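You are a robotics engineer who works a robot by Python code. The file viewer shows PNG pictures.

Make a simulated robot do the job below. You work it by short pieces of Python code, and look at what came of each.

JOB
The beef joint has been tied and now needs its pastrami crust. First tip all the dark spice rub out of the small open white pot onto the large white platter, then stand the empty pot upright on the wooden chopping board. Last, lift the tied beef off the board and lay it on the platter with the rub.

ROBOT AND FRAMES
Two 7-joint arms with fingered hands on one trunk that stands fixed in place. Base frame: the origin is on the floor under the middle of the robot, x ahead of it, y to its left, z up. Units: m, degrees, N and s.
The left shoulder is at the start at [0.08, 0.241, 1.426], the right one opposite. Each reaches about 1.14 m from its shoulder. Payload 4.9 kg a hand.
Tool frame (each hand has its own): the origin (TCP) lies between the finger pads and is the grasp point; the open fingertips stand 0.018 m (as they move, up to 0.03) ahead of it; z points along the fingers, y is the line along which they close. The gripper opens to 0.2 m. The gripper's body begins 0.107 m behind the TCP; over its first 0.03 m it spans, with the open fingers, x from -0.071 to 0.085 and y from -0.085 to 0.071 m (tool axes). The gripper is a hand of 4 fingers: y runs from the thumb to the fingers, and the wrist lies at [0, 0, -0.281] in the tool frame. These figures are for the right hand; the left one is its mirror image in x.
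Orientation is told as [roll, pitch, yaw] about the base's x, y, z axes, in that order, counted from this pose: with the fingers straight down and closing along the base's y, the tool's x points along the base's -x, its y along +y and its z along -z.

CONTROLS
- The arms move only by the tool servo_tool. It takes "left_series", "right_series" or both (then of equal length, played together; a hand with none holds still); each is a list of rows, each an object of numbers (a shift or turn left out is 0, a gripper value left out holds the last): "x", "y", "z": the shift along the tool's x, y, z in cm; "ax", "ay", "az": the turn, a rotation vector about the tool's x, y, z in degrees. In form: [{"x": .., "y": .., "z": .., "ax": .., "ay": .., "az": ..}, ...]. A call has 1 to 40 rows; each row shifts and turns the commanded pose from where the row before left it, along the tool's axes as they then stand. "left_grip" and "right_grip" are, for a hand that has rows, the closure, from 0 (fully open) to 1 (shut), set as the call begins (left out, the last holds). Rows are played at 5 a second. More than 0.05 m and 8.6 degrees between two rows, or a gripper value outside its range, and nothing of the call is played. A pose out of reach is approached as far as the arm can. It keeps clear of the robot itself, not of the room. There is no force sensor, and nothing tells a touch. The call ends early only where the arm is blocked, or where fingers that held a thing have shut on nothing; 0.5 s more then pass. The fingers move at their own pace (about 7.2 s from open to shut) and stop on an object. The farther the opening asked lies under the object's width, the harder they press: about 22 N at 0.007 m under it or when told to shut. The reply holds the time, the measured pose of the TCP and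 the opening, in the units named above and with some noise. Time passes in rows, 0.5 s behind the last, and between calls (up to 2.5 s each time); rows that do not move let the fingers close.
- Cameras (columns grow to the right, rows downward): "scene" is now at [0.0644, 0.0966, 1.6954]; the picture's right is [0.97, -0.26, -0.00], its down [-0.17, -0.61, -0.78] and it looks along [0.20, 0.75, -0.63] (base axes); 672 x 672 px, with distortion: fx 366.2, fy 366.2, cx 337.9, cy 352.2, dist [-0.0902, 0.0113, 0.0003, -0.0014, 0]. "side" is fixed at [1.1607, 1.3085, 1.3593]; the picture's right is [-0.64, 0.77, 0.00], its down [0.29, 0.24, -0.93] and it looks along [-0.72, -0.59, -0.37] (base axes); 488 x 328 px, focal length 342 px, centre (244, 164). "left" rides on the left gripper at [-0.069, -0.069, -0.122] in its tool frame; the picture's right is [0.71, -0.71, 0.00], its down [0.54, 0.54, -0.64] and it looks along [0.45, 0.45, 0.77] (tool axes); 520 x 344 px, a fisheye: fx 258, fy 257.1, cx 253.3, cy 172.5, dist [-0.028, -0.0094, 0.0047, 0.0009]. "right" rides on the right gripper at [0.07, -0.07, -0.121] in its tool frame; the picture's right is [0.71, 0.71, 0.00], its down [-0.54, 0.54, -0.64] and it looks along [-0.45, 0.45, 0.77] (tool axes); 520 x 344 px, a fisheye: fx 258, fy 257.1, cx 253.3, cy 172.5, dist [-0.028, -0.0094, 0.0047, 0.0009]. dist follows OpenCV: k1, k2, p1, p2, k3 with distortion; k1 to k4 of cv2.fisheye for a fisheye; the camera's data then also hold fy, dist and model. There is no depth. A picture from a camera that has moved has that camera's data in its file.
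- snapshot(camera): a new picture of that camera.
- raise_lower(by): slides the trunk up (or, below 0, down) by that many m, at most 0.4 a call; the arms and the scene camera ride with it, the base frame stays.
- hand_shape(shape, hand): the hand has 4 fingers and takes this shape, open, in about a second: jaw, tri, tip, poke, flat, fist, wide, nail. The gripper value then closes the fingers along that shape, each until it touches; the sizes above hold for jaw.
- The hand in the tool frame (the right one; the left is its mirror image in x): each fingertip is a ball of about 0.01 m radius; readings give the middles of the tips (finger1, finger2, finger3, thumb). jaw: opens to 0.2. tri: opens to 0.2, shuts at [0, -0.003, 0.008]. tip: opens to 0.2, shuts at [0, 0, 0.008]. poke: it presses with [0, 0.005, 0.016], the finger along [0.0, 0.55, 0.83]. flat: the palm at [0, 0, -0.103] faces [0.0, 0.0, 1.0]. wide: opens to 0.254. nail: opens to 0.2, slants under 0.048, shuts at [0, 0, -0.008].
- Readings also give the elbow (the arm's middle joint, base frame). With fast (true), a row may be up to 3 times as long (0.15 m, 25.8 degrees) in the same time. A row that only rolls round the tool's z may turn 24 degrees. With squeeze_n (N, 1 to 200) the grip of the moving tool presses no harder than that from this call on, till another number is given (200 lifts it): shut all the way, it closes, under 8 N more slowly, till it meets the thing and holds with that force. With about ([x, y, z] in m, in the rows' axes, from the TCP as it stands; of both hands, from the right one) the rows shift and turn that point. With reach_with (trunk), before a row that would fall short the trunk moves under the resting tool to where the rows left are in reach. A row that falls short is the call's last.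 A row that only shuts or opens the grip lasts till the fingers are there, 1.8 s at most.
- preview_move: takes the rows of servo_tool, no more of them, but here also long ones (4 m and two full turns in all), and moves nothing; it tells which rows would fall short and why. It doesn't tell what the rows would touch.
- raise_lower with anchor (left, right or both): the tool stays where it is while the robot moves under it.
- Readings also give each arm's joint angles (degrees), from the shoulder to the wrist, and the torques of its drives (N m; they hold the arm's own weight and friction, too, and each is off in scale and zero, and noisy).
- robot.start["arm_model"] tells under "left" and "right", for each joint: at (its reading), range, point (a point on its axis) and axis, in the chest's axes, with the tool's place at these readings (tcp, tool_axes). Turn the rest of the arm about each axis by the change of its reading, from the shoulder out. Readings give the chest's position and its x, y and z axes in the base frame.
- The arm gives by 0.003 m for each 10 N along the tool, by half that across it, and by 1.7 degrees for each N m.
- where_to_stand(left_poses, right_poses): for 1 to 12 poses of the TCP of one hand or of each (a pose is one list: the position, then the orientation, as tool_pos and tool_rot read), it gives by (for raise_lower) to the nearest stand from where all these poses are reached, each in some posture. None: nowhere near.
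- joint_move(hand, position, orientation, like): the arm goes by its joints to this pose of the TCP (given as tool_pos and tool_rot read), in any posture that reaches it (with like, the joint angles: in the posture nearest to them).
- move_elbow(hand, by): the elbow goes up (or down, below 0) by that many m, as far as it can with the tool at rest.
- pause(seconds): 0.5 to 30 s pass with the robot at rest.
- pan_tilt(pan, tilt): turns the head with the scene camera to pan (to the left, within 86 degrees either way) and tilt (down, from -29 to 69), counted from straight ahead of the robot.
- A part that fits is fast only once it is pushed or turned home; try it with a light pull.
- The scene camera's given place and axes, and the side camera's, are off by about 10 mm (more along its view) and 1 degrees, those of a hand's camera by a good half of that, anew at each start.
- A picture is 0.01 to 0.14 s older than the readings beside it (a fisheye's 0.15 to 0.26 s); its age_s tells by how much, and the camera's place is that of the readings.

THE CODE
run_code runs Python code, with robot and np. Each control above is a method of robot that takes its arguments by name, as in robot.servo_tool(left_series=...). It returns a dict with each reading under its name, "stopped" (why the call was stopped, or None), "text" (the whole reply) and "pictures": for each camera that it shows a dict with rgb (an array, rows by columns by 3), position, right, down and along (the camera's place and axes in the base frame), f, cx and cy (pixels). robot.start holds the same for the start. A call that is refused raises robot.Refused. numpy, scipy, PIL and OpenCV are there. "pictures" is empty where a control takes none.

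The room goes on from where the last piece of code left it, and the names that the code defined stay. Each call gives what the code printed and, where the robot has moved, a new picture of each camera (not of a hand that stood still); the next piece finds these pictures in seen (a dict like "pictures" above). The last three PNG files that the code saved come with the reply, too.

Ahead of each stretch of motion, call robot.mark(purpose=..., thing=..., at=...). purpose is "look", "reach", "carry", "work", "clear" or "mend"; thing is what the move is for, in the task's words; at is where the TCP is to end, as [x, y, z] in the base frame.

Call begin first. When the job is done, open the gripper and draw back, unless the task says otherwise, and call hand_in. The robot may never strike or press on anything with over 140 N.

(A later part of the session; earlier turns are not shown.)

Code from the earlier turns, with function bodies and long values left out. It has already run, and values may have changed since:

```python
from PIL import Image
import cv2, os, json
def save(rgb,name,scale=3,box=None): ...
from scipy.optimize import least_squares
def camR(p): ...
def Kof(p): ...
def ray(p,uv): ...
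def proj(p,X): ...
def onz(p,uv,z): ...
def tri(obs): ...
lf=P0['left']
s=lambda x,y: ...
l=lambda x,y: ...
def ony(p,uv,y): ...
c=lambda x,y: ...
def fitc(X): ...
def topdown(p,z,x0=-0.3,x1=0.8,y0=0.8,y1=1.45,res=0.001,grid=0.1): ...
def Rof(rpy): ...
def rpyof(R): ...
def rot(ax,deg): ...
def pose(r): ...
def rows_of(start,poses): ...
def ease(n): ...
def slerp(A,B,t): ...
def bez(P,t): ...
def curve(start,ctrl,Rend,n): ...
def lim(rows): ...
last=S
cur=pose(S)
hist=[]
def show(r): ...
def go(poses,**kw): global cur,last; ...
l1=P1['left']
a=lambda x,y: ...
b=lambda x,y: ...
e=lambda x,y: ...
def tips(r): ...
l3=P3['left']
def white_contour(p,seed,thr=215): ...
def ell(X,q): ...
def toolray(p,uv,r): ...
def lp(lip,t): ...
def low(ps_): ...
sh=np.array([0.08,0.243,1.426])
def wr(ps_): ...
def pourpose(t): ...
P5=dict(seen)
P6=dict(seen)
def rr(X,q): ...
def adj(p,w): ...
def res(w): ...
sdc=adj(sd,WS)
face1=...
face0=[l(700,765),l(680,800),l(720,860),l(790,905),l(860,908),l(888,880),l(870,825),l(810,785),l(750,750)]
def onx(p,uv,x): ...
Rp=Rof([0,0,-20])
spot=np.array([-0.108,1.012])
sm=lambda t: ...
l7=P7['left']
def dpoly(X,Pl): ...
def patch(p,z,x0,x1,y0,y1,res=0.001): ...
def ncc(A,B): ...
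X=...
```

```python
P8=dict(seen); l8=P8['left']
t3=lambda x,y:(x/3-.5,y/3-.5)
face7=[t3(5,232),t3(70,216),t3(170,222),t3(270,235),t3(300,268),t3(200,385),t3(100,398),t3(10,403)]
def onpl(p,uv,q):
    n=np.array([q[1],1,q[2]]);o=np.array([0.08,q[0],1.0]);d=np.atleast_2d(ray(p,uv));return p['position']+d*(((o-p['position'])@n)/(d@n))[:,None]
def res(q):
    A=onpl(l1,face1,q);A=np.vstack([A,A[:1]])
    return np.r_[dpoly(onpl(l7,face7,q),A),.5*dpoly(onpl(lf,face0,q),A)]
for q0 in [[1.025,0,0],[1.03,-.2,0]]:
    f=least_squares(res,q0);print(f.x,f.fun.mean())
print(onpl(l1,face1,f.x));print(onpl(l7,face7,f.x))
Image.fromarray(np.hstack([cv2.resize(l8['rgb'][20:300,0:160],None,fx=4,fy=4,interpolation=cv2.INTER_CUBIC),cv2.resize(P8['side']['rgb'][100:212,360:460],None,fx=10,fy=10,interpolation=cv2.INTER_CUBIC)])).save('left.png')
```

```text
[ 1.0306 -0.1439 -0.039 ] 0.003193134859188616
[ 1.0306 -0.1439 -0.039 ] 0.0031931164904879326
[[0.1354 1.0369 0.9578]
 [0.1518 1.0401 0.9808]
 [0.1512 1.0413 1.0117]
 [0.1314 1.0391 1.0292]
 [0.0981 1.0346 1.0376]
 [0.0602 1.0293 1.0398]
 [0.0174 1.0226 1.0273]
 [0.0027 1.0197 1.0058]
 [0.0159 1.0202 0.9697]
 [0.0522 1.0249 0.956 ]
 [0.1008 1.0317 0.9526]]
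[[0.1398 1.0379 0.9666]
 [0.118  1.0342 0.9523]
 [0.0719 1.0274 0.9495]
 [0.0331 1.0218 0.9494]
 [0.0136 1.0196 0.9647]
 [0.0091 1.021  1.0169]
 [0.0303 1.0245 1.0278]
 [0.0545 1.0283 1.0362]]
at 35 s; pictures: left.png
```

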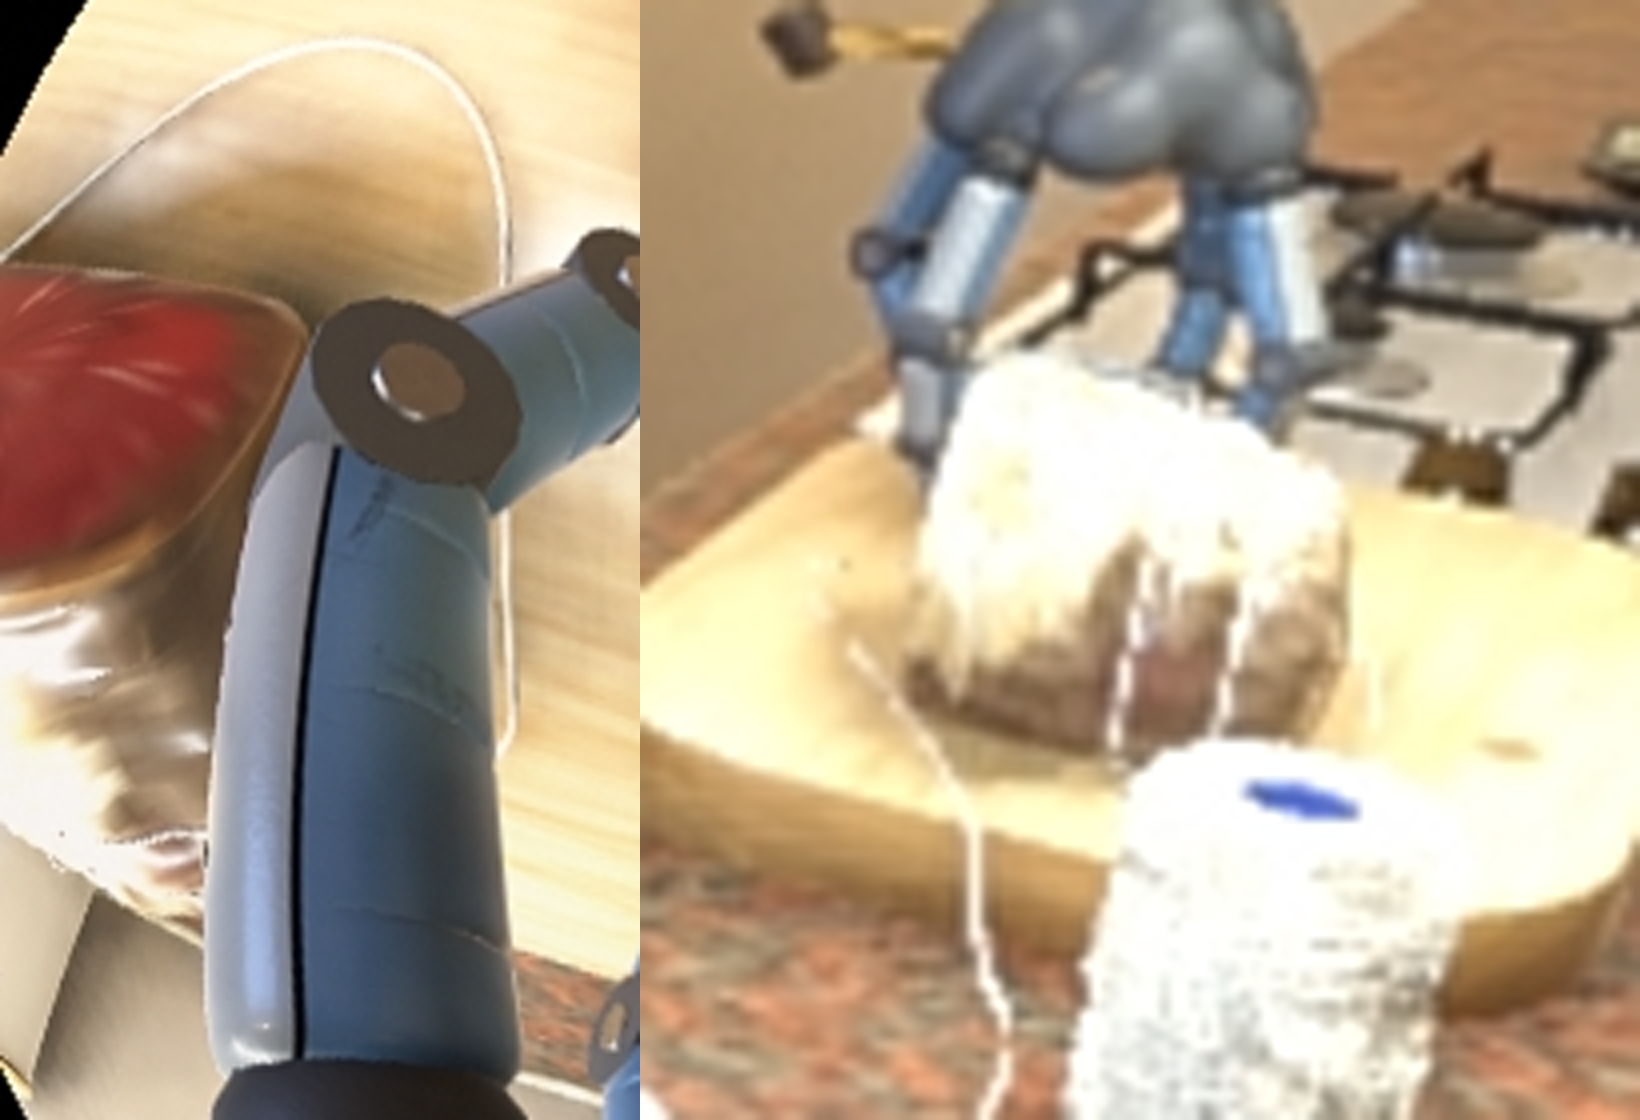

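```python
def leanR(yaw,az,th): v=np.array([np.cos(np.radians(az)),np.sin(np.radians(az)),0]); return rot(np.cross(v,[0,0,1.]),th)@Rof([0,0,yaw])
for th in [6,8,10,12]:
    Rb=leanR(8,68,th); Rd=rot([0,0,1],-8)@Rb
    seq=[(np.r_[spot,1.06],Rp),([0.068,1.09,1.08],Rb),([0.068,1.09,0.985],Rb),([0.068,1.08,1.06],Rb),([0.3,1.0,1.06],Rd),([0.542,0.995,1.03],Rd),([0.542,0.995,0.955],Rd)]
    print(th,np.linalg.norm(wr((np.array(seq[-1][0]),Rd))-sh),robot.preview_move(left_series=rows_of(cur,seq))['text'])
```

```text
6 0.8744542454486115 left hand would fall short: row 7 (row 7: the arm is stretched; short by 0.029 m and 0.0 degrees; the last pose is in reach with the trunk moved by -0.05 m; with reach_with the robot looks for a place from which the rows are in reach)
left fingertips at the last pose, as now bent (base frame): [[0.593, 0.994, 0.951], [0.541, 1.044, 0.953], [0.495, 0.994, 0.947], [0.541, 0.946, 0.944]]
8 0.8652274511069439 every row is in reach
left fingertips at the last pose, as now bent (base frame): [[0.593, 0.994, 0.952], [0.541, 1.044, 0.954], [0.495, 0.994, 0.946], [0.542, 0.946, 0.942]]
10 0.8561368404580182 every row is in reach
left fingertips at the last pose, as now bent (base frame): [[0.593, 0.994, 0.953], [0.541, 1.044, 0.956], [0.496, 0.995, 0.945], [0.542, 0.947, 0.941]]
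12 0.8471980492716404 every row is in reach
left fingertips at the last pose, as now bent (base frame): [[0.593, 0.994, 0.954], [0.541, 1.044, 0.957], [0.496, 0.995, 0.944], [0.542, 0.947, 0.94]]
at 35 s; pictures: scene, side
```

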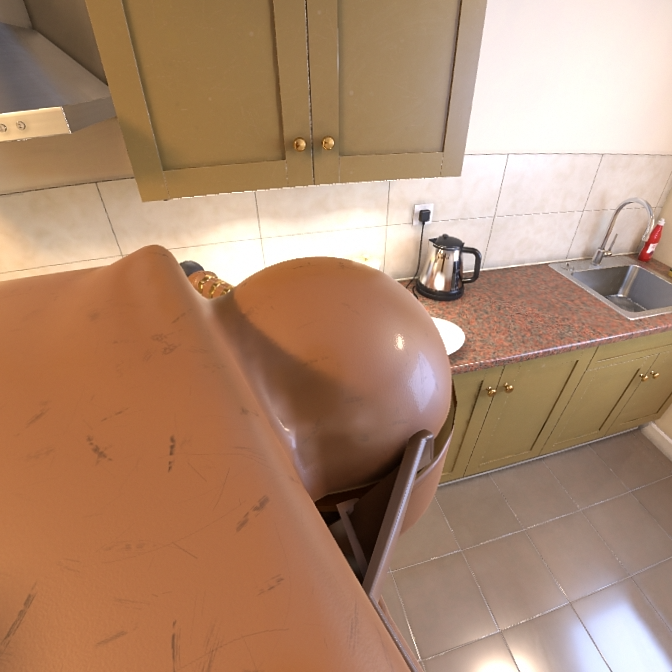

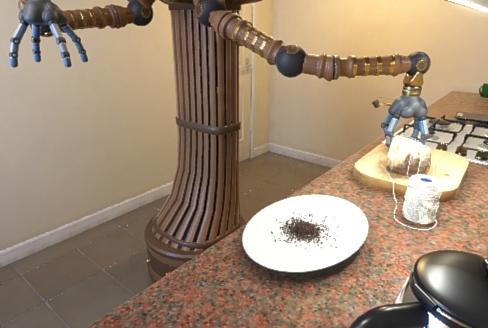

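```python
Rb=leanR(8,68,11)
robot.mark(purpose='clear',thing='empty pot',at=[-0.108,1.012,1.03])
r=go([cur]+[(np.r_[spot,z],Rp) for z in [0.978,0.993,1.012,1.03]],left_grip=0.05,squeeze_n=200)
if not r['stopped']:
    robot.mark(purpose='reach',thing='tied beef',at=[0.068,1.09,0.988])
    pre=np.array([0.068,1.09,0.988])-Rb[:,2]*0.095
    ps=curve(cur,[[-0.108,1.012,1.10],[-0.06,1.03,1.115],pre+[-0.02,-0.01,0.03],pre],Rb,13)
    print(lim(rows_of(cur,ps)),max(wr(q)[2] for q in ps),max(wr(q)[1] for q in ps))
    r=go(ps)
```

```text
stopped None
clock 38.4
left_tool_pos [-0.1097, 1.01, 1.0296]
left_tool_rot [-0.1, -0.1, -19.9]
left_gripper_width 0.191
left_fingertips [[-0.1044, -0.0003, 0.0091], [0.0001, 0.1056, 0.009], [0.1045, 0.0005, 0.0085], [-0.0002, -0.1049, 0.0074]]
left_joint angles [79.9, 68.1, 63.2, 56.6, -56.6, -98.2, -58.6]
left_joint torques [-1.48, 41.47, -10.4, 4.51, 0.25, -0.07, 0.07]
left_elbow [0.1168, 0.6646, 1.279]
chest position [0.0034, 0.005, 1.426]
(np.float64(2.942191894158476), np.float64(3.4596607006872575)) 1.3838049502072267 1.023781467879098
stopped None
clock 42.2
left_tool_pos [0.0602, 1.0718, 1.0817]
left_tool_rot [9.6, -5.4, 7.6]
left_gripper_width 0.191
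left_fingertips [[-0.1044, -0.0003, 0.0091], [0.0001, 0.1056, 0.009], [0.1045, 0.0005, 0.0085], [-0.0002, -0.1049, 0.0074]]
left_joint angles [65.8, 72.8, 68.5, 61.9, -55.4, -93.1, -23.0]
left_joint torques [-2.05, 41.51, -11.36, 3.91, 0.64, 0.14, 0.03]
left_elbow [0.2214, 0.6505, 1.308]
chest position [0.0056, 0.0046, 1.427]
at 42 s; pictures: scene, left, side
```

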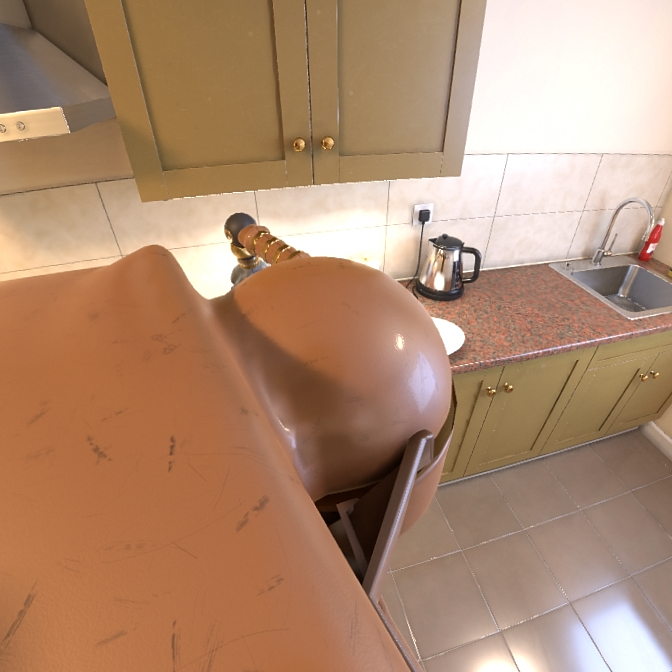

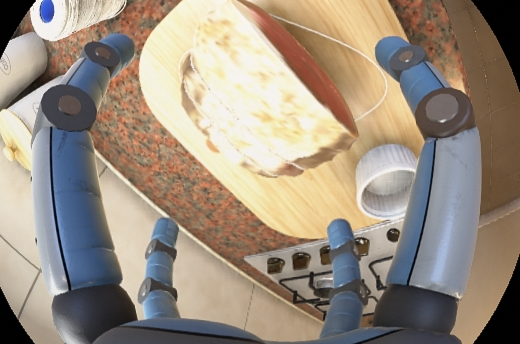

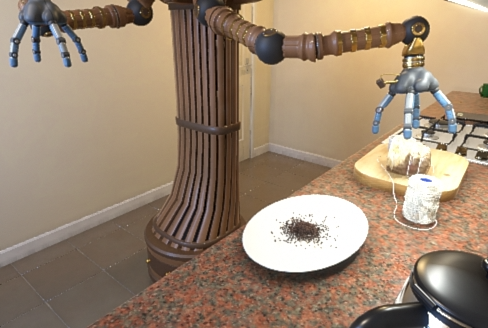

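```python
P9=dict(seen); l9=P9['left']
save(l9['rgb'],'left.png',4,(120,0,440,250))
sil9=[(215,-60),(222,0),(205,14),(195,35),(190,55),(181,70),(182,105),(192,125),(205,145),(235,165),(270,177),(298,174),(325,160),(350,148),(358,133),(345,100),(320,65),(290,32),(265,8),(250,-5),(240,-60)]
sil1=[b(725,533),b(620,550),b(550,580),b(480,625),b(452,700),b(465,785),b(550,870),b(650,925),b(780,942),b(900,925),b(958,898),b(977,850),b(952,740),b(890,658),b(800,578)]
h=lambda x,y:(360+(x-640)/10-.5,100+y/10-.5)
sils=[h(900,680),h(915,560),h(950,430),h(985,362),h(1030,352),h(1130,392),h(1250,422),h(1330,470),h(1355,530),h(1350,660),h(1315,750),h(1240,775),h(1110,765),h(980,738)]
from matplotlib.path import Path
G=np.stack(np.meshgrid(np.arange(-0.05,0.2,0.002),np.arange(0.99,1.2,0.002),np.arange(0.948,1.05,0.002),indexing='ij'),-1);X=G.reshape(-1,3)
ok=Path(sil9).contains_points(proj(l9,X))&Path(sil1).contains_points(proj(l1,X))&Path(sils).contains_points(proj(sdc,X))&((X-[0.08,1.0306,1])@[-0.1439,1,-0.039]>0)
V=X[ok];print(V.min(0),V.max(0),V.mean(0),ok.sum()*8e-9)
ims=[]
for z in [0.97,0.99,1.01]:
    im=topdown(l9,z,-0.07,0.21,0.95,1.23,0.0005,0.05); W=V[abs(V[:,2]-z)<0.0011]
    hull=cv2.convexHull(np.c_[(W[:,0]+.07)/.0005,(1.23-W[:,1])/.0005].astype(np.int32)); cv2.polylines(im,[hull],True,(255,0,255),1); ims.append(im)
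Image.fromarray(np.hstack(ims)).save('td.png')
```

```text
Traceback (most recent call last):
  File "code28", line 8, in <module>
    from matplotlib.path import Path
ModuleNotFoundError: No module named 'matplotlib'
at 42 s; pictures: left.png
```

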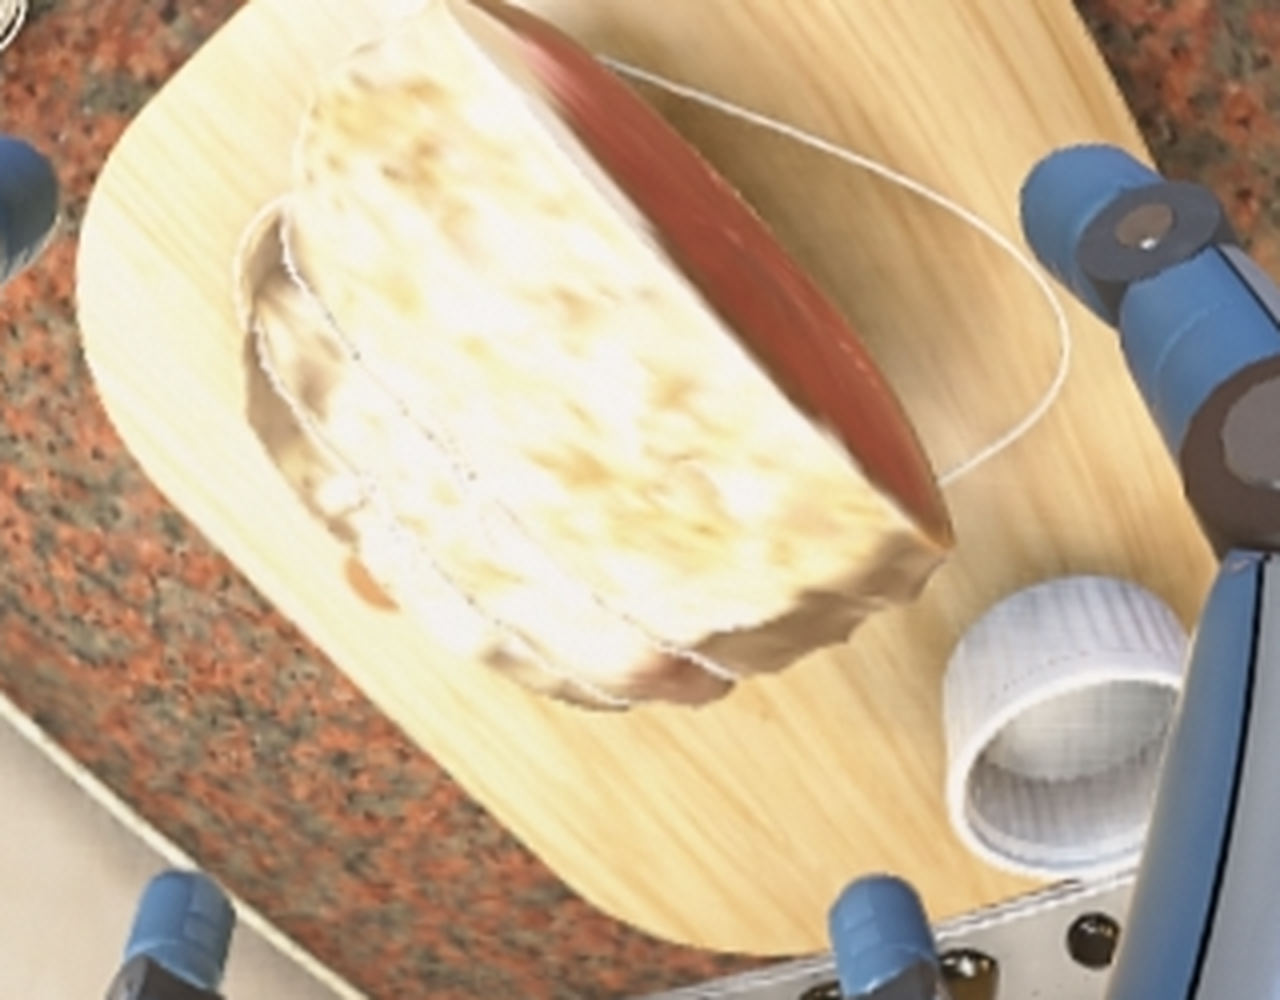

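```python
def inside(poly,uv):
    m=np.zeros((2400,2800),np.uint8);cv2.fillPoly(m,[((np.array(poly)+80)*4).astype(np.int32)],1)
    q=((uv+80)*4).astype(int);return m[np.clip(q[:,1],0,2399),np.clip(q[:,0],0,2799)]>0
G=np.stack(np.meshgrid(np.arange(-0.05,0.2,0.002),np.arange(0.99,1.2,0.002),np.arange(0.948,1.05,0.002),indexing='ij'),-1);X=G.reshape(-1,3)
ok=inside(sil9,proj(l9,X))&inside(sil1,proj(l1,X))&inside(sils,proj(sdc,X))&((X-[0.08,1.0306,1])@[-0.1439,1,-0.039]>0)
V=X[ok];print(V.min(0),V.max(0),V.mean(0),ok.sum()*8e-9)
ims=[]
for z in [0.97,0.99,1.01]:
    im=topdown(l9,z,-0.07,0.21,0.95,1.23,0.0005,0.05); W=V[abs(V[:,2]-z)<0.0011]
    hull=cv2.convexHull(np.c_[(W[:,0]+.07)/.0005,(1.23-W[:,1])/.0005].astype(np.int32)); cv2.polylines(im,[hull],True,(255,0,255),1); ims.append(im)
Image.fromarray(np.hstack(ims)).save('td.png')
```

```text
[-0.05   1.02   0.948] [0.17  1.148 1.05 ] [0.0613 1.0784 0.9888] 0.001523056
at 42 s; pictures: td.png
```

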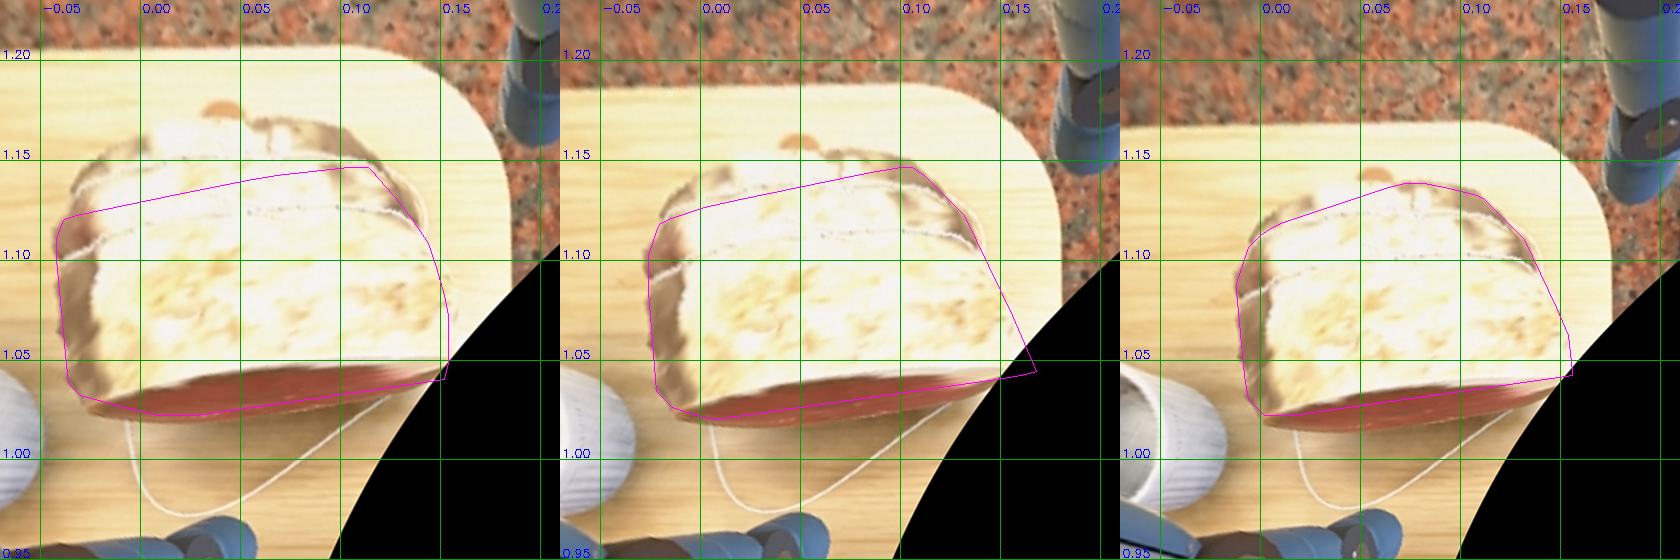

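```python
gb=np.array([0.072,1.084,0.986])
robot.mark(purpose='reach',thing='tied beef',at=gb.tolist())
r=go(curve(cur,[[0.070,1.081,1.04],gb],Rb,7))
if not r['stopped']: r=go([cur]*2,left_grip=1.0)
```

```text
stopped None
clock 44.0
left_tool_pos [0.0718, 1.0822, 0.986]
left_tool_rot [9.5, -5.3, 7.7]
left_gripper_width 0.191
left_fingertips [[-0.1044, -0.0003, 0.0091], [0.0001, 0.1056, 0.009], [0.1045, 0.0005, 0.0085], [-0.0002, -0.1049, 0.0074]]
left_joint angles [67.7, 68.3, 70.7, 53.7, -52.9, -84.3, -19.4]
left_joint torques [-2.9, 41.09, -9.32, 4.17, 0.69, 0.15, -0.02]
left_elbow [0.2028, 0.6444, 1.2751]
chest position [0.0054, 0.0046, 1.4275]
stopped None
clock 48.9
left_tool_pos [0.0717, 1.082, 0.9859]
left_tool_rot [9.5, -5.4, 7.7]
left_gripper_width 0.0996
left_fingertips [[-0.0648, 0.0001, 0.0067], [-0.0015, 0.0519, 0.0073], [0.0709, -0.0002, 0.0084], [0.0003, -0.053, 0.0073]]
left_joint angles [67.6, 68.3, 70.8, 53.8, -52.8, -84.3, -19.5]
left_joint torques [-1.81, 41.86, -9.98, 4.21, 0.69, 0.15, -0.08]
left_elbow [0.2028, 0.6444, 1.2751]
chest position [0.0055, 0.0046, 1.4275]
at 49 s; pictures: scene, left, side
```

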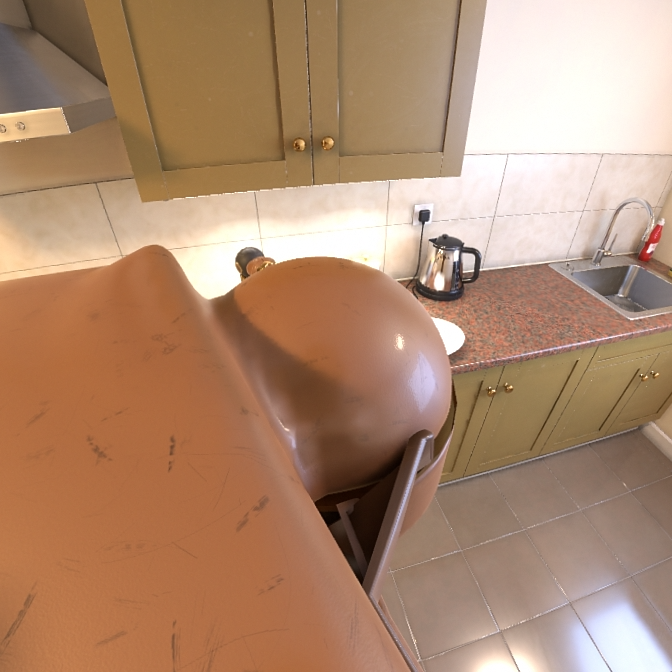

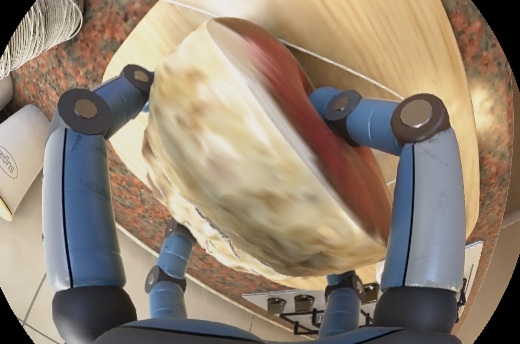

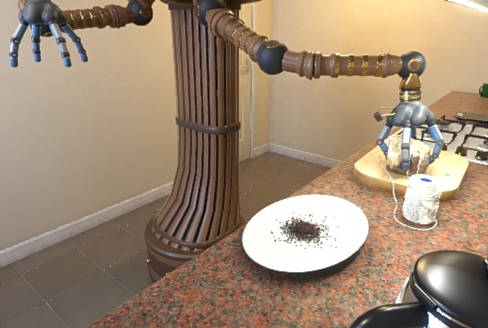

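```python
P10=dict(seen); rgb_=last
save(P10['left']['rgb'],'left.png',4,(100,0,440,310)); save(P10['side']['rgb'],'side.png',9,(350,100,470,235))
q=robot.snapshot(camera='left'); print(q.get('left_fingertips'),q.get('clock'))
```

```text
None None
at 49 s; pictures: left.png, side.png
```

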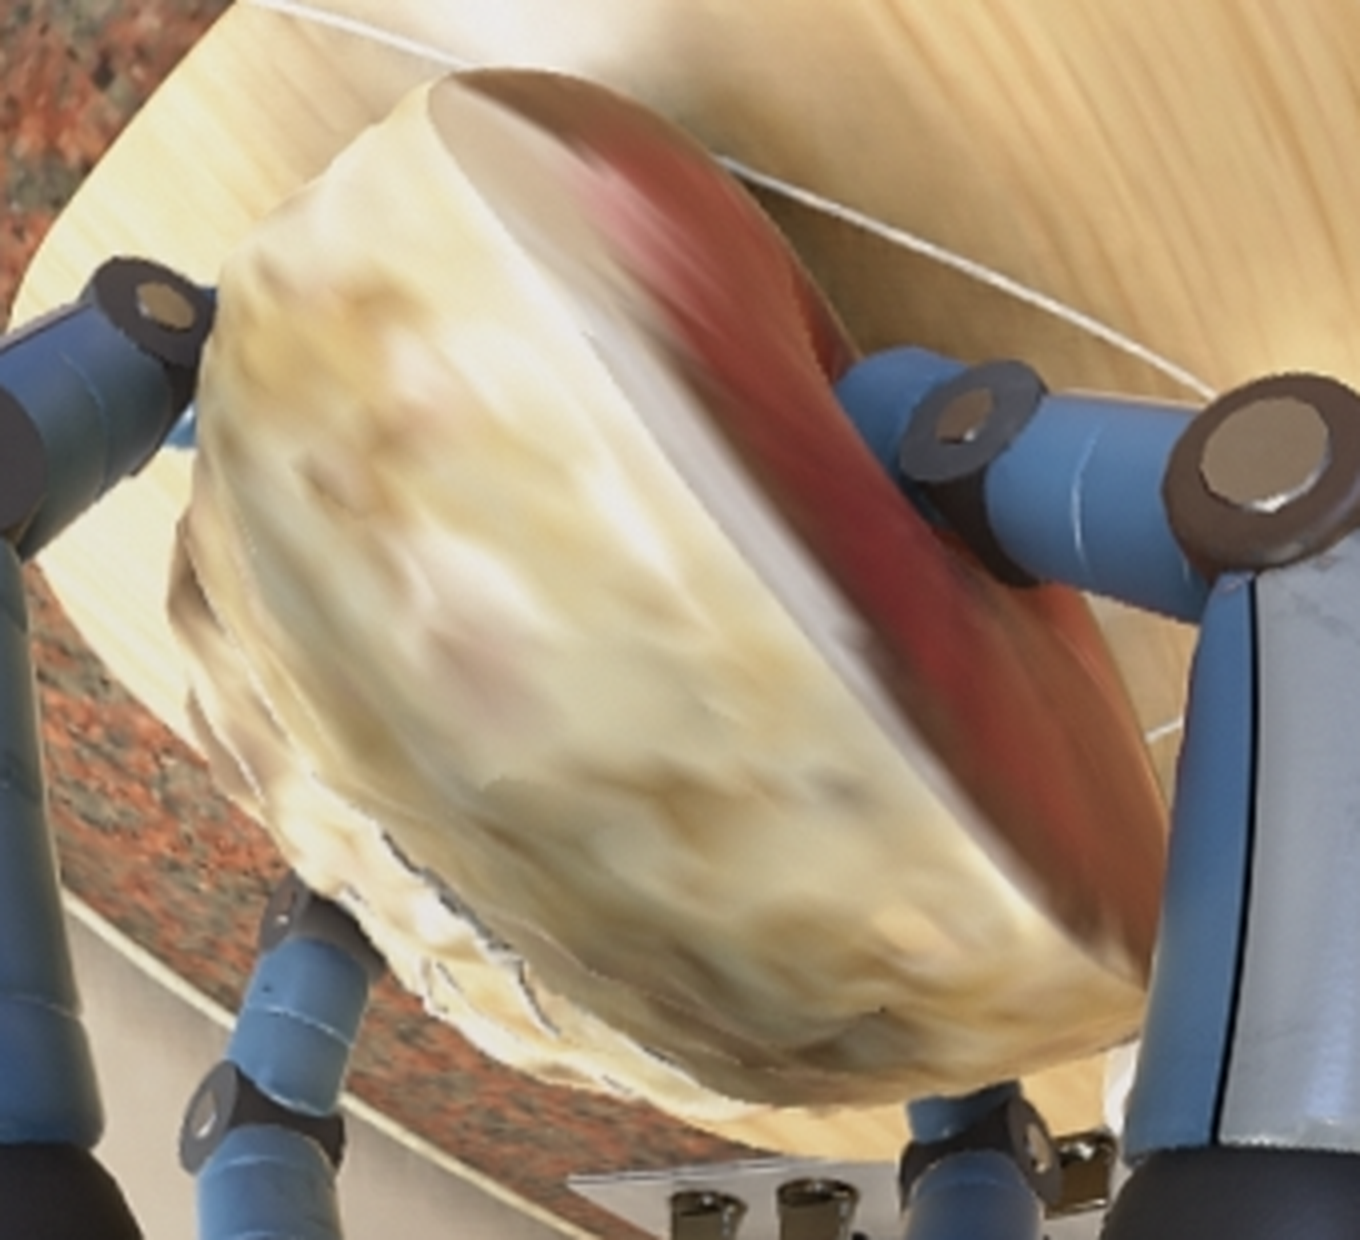

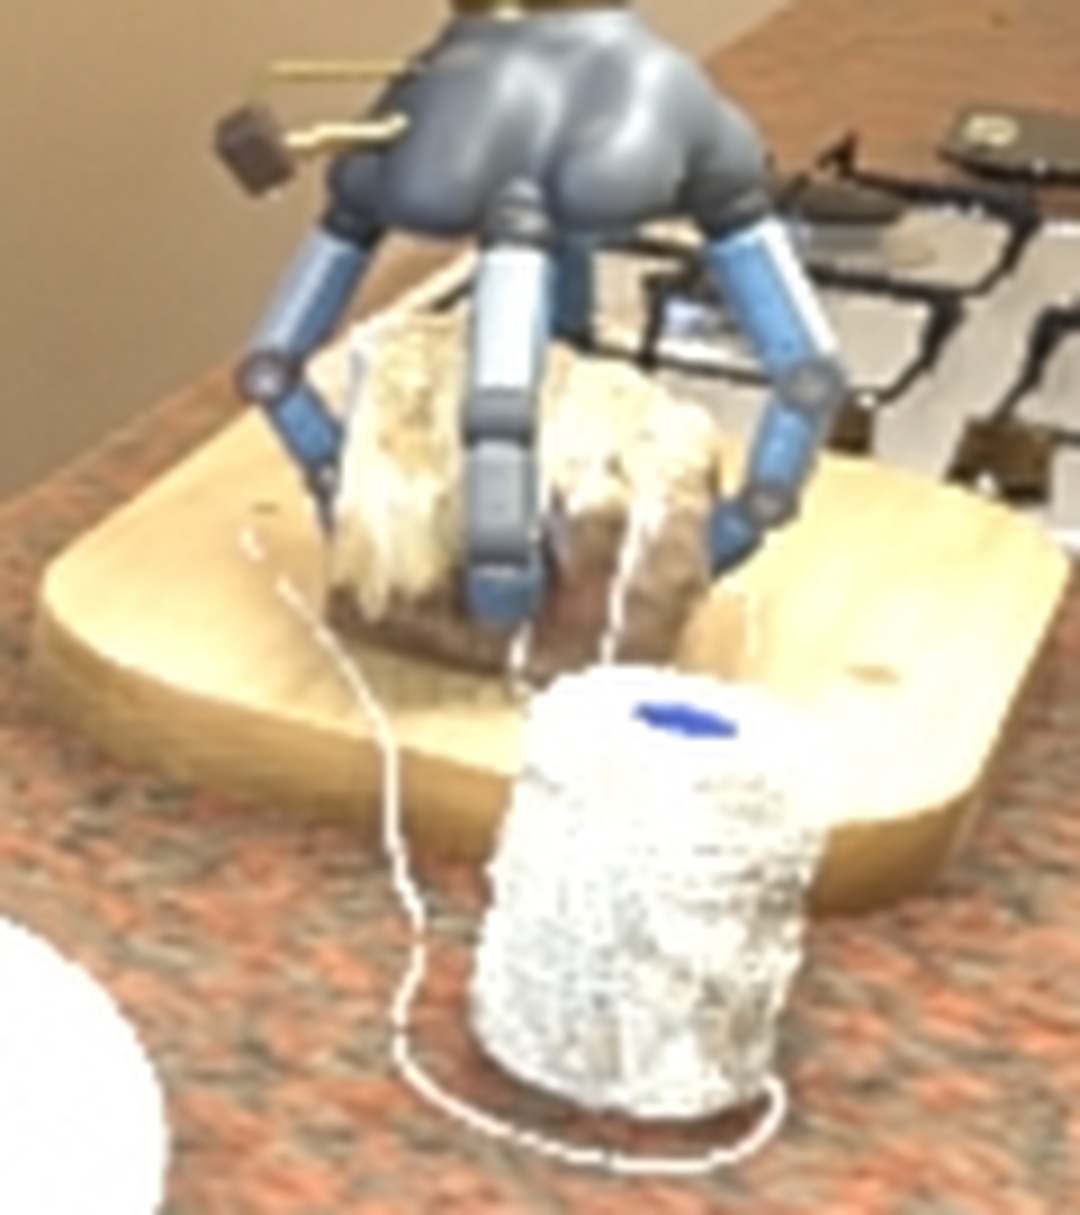

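```python
robot.mark(purpose='carry',thing='tied beef to the platter',at=[0.542,0.993,0.965])
r=go(curve(cur,[gb+[0,0,0.04],gb+[0.005,-0.01,0.06]],Rb,6))
```

```text
stopped None
clock 50.6
left_tool_pos [0.0757, 1.0727, 1.0463]
left_tool_rot [9.8, -5.3, 7.6]
left_gripper_width 0.092
left_fingertips [[-0.0605, -0.0001, 0.008], [0.0009, 0.0484, 0.0064], [0.069, 0.0002, 0.0082], [0.0003, -0.0511, 0.0081]]
left_joint angles [64.5, 70.6, 69.5, 61.4, -54.1, -90.5, -21.8]
left_joint torques [-2.43, 50.03, -15.89, 6.33, 1.17, 0.67, 0.05]
left_elbow [0.2286, 0.6417, 1.2933]
chest position [0.0055, 0.0071, 1.4249]
at 51 s; pictures: scene, left, side
```

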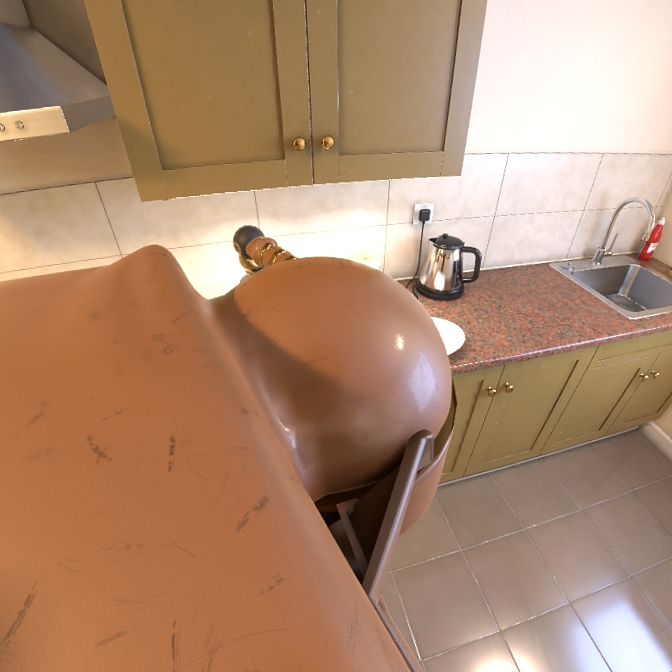

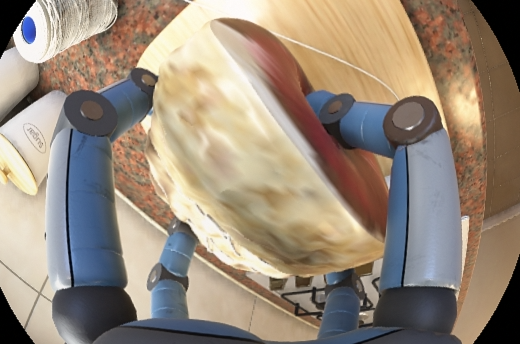

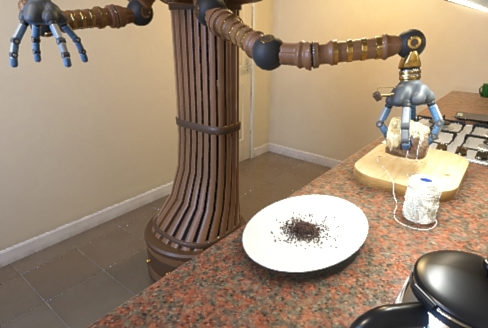

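```python
P11=dict(seen)
av=np.mean([robot.snapshot(camera='side')['pictures']['side']['rgb'].astype(float) for _ in range(4)],0)
save(av.astype(np.uint8),'side.png',10,(350,100,470,235))
bl=np.clip((av[...,2]-90)*1.6,0,255).astype(np.uint8); save(bl,'side2.png',14,(365,125,455,195))
```

```text
at 51 s; pictures: side.png, side2.png
```

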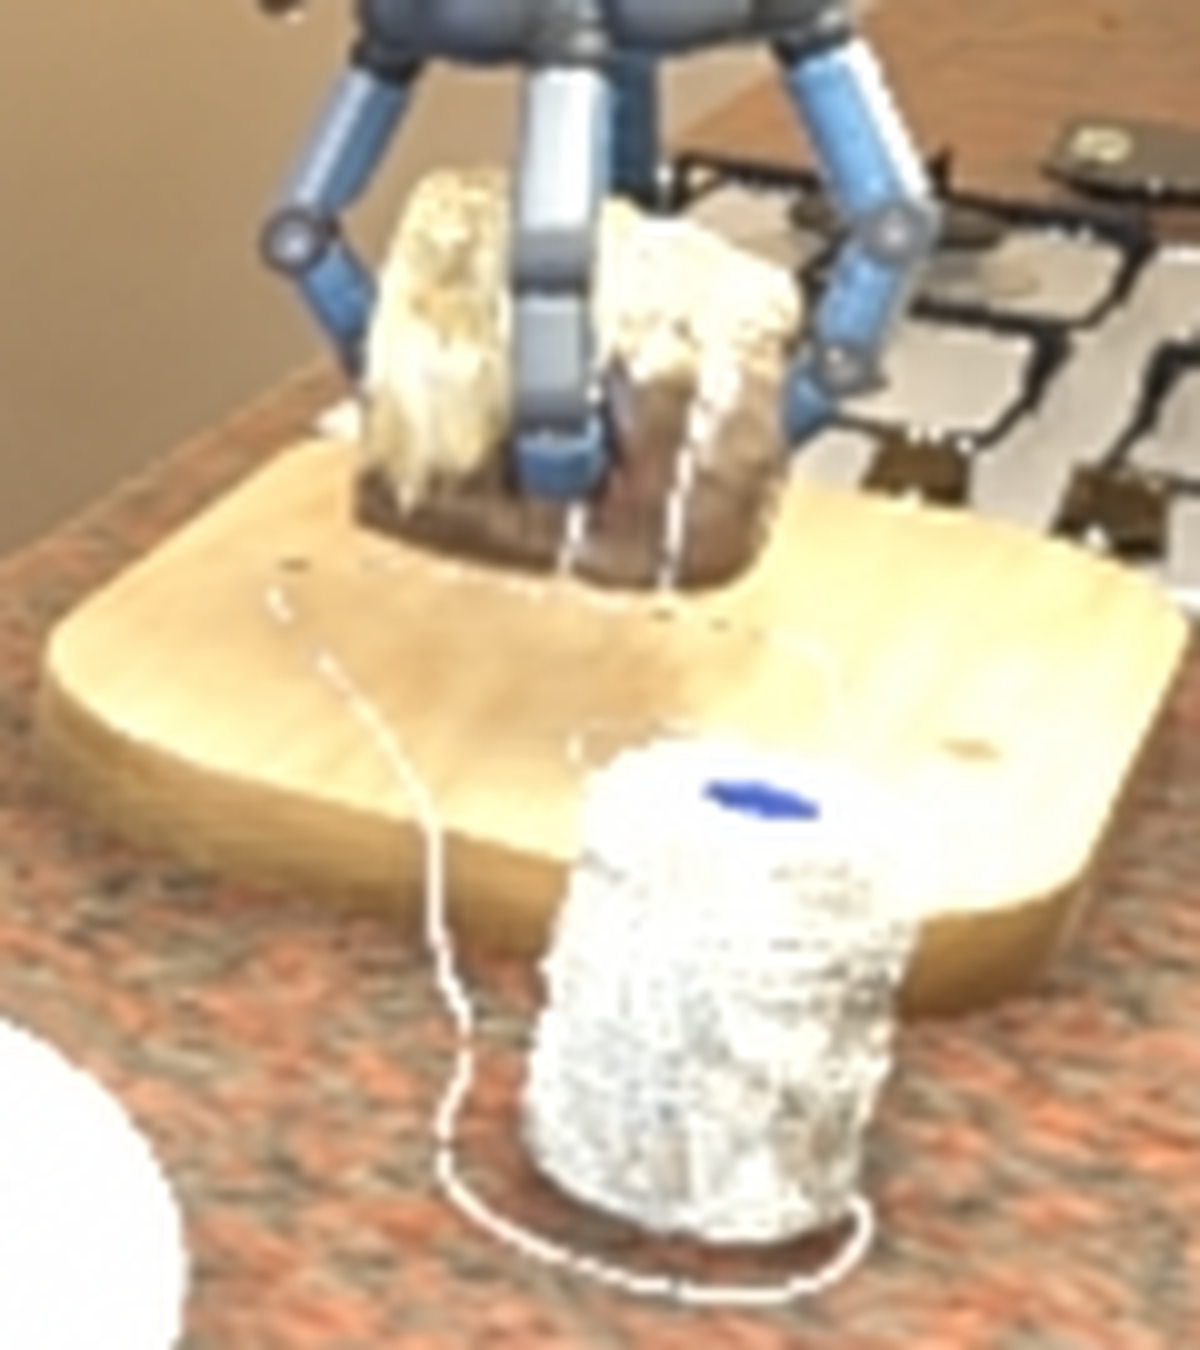

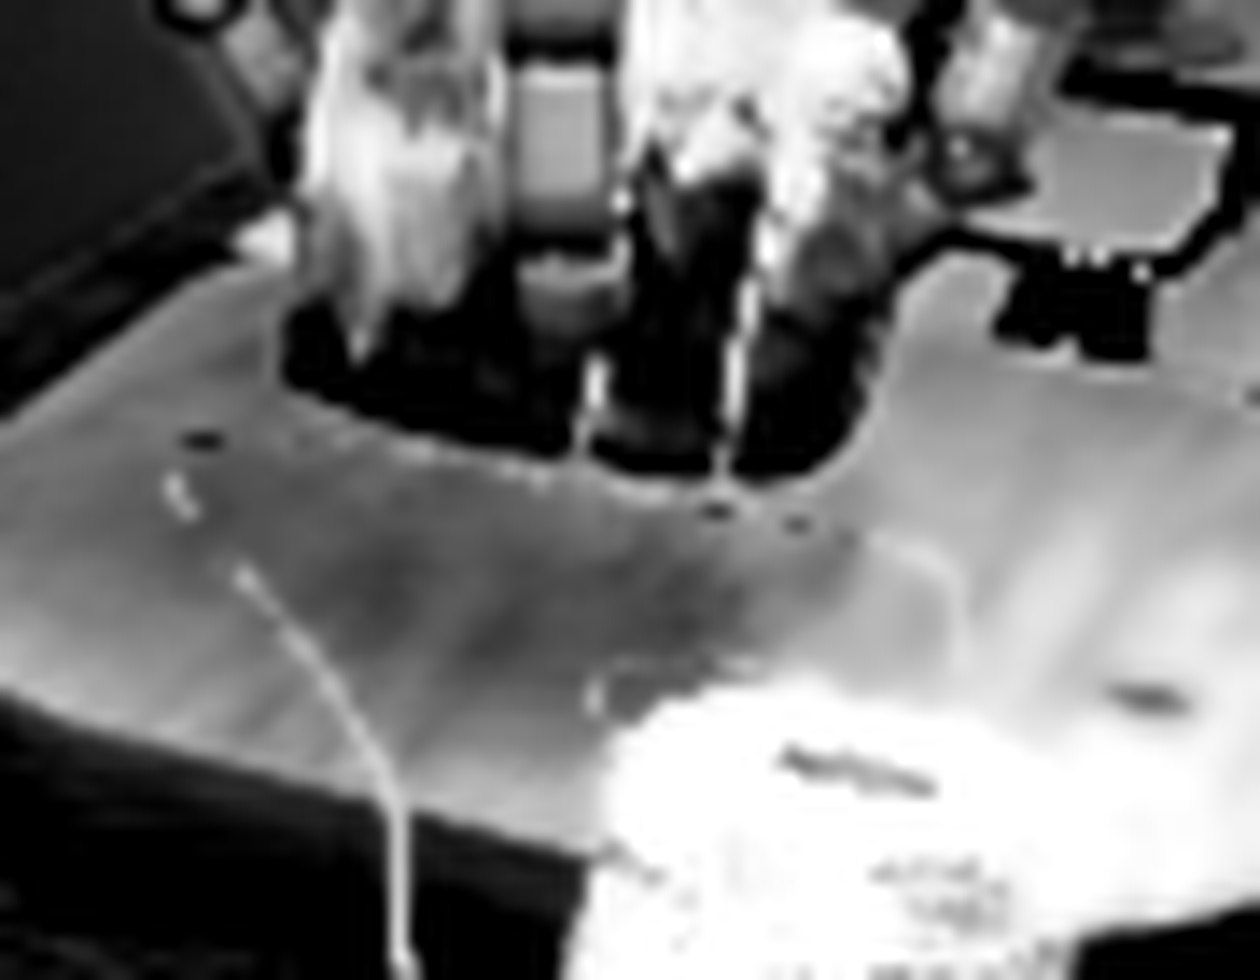

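```python
Rd=rot([0,0,1],-9)@Rb; dst=np.array([0.540,0.992])
ps=curve(cur,[[0.12,1.02,1.06],[0.30,0.985,1.06],np.r_[dst,1.06],np.r_[dst,0.99]],Rd,20)
print(lim(rows_of(cur,ps)))
pv=robot.preview_move(left_series=rows_of(cur,ps+[(np.r_[dst,0.955],Rd)]))['text']; print(pv)
if pv.startswith('every row'):
    robot.mark(purpose='carry',thing='tied beef to the platter',at=[0.540,0.992,0.962])
    r=go(ps)
```

```text
(np.float64(4.880034039819022), np.float64(0.6727500000000002))
every row is in reach
left fingertips at the last pose, as now bent (base frame): [[0.6, 0.99, 0.954], [0.54, 1.04, 0.957], [0.471, 0.993, 0.942], [0.539, 0.941, 0.94]]
stopped None
clock 55.9
left_tool_pos [0.5388, 0.9911, 0.9916]
left_tool_rot [9.4, -5.5, -1.7]
left_gripper_width 0.0906
left_fingertips [[-0.0605, -0.0001, 0.008], [-0.0007, 0.0471, 0.0076], [0.0667, -0.0007, 0.0077], [0.0, -0.05, 0.0081]]
left_joint angles [39.6, 70.6, 67.2, 42.6, -56.4, -79.6, 10.2]
left_joint torques [-1.78, 54.06, -12.19, 7.66, 0.61, 0.87, 0.11]
left_elbow [0.3842, 0.542, 1.2928]
chest position [0.0079, 0.0057, 1.427]
at 56 s; pictures: scene, left, side
```

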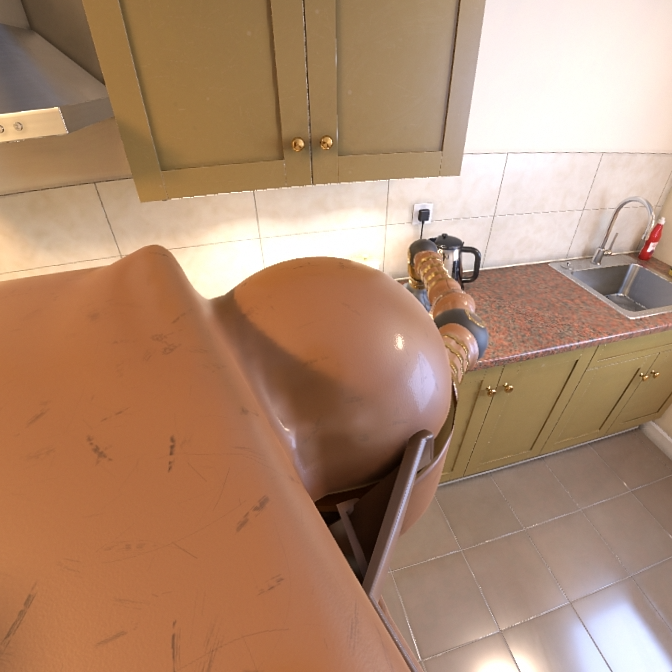

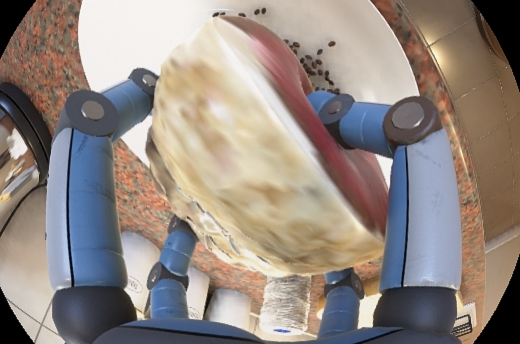

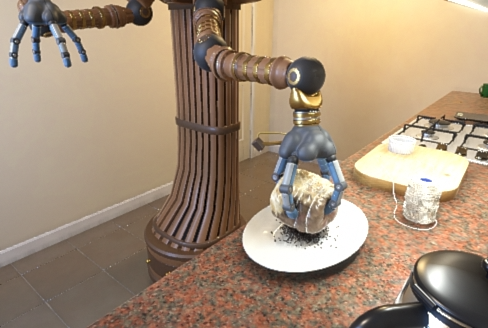

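```python
P12=dict(seen)
f4=lambda x,y:(160+x/4-.5,40+y/4-.5); s5=lambda x,y:(220+x/6-.5,130+y/6-.5)
print(tri([(P5['left'],f4(1378,218)),(sdc,s5(331,663))]), tri([(P5['left'],f4(792,662)),(sdc,s5(697,705))]))
save(P12['side']['rgb'],'side.png',8,(235,150,380,285))
Image.fromarray(np.hstack([topdown(p,0.918,0.42,0.70,0.86,1.12,0.0005,0.05) for p in [P5['left'],P6['left'],P12['left']]])).save('td.png')
```

```text
(array([0.618 , 0.9569, 0.9218]), [0.0012, 0.0012]) (array([0.5391, 1.0741, 0.9354]), [0.0218, 0.0218])
at 56 s; pictures: side.png, td.png
```

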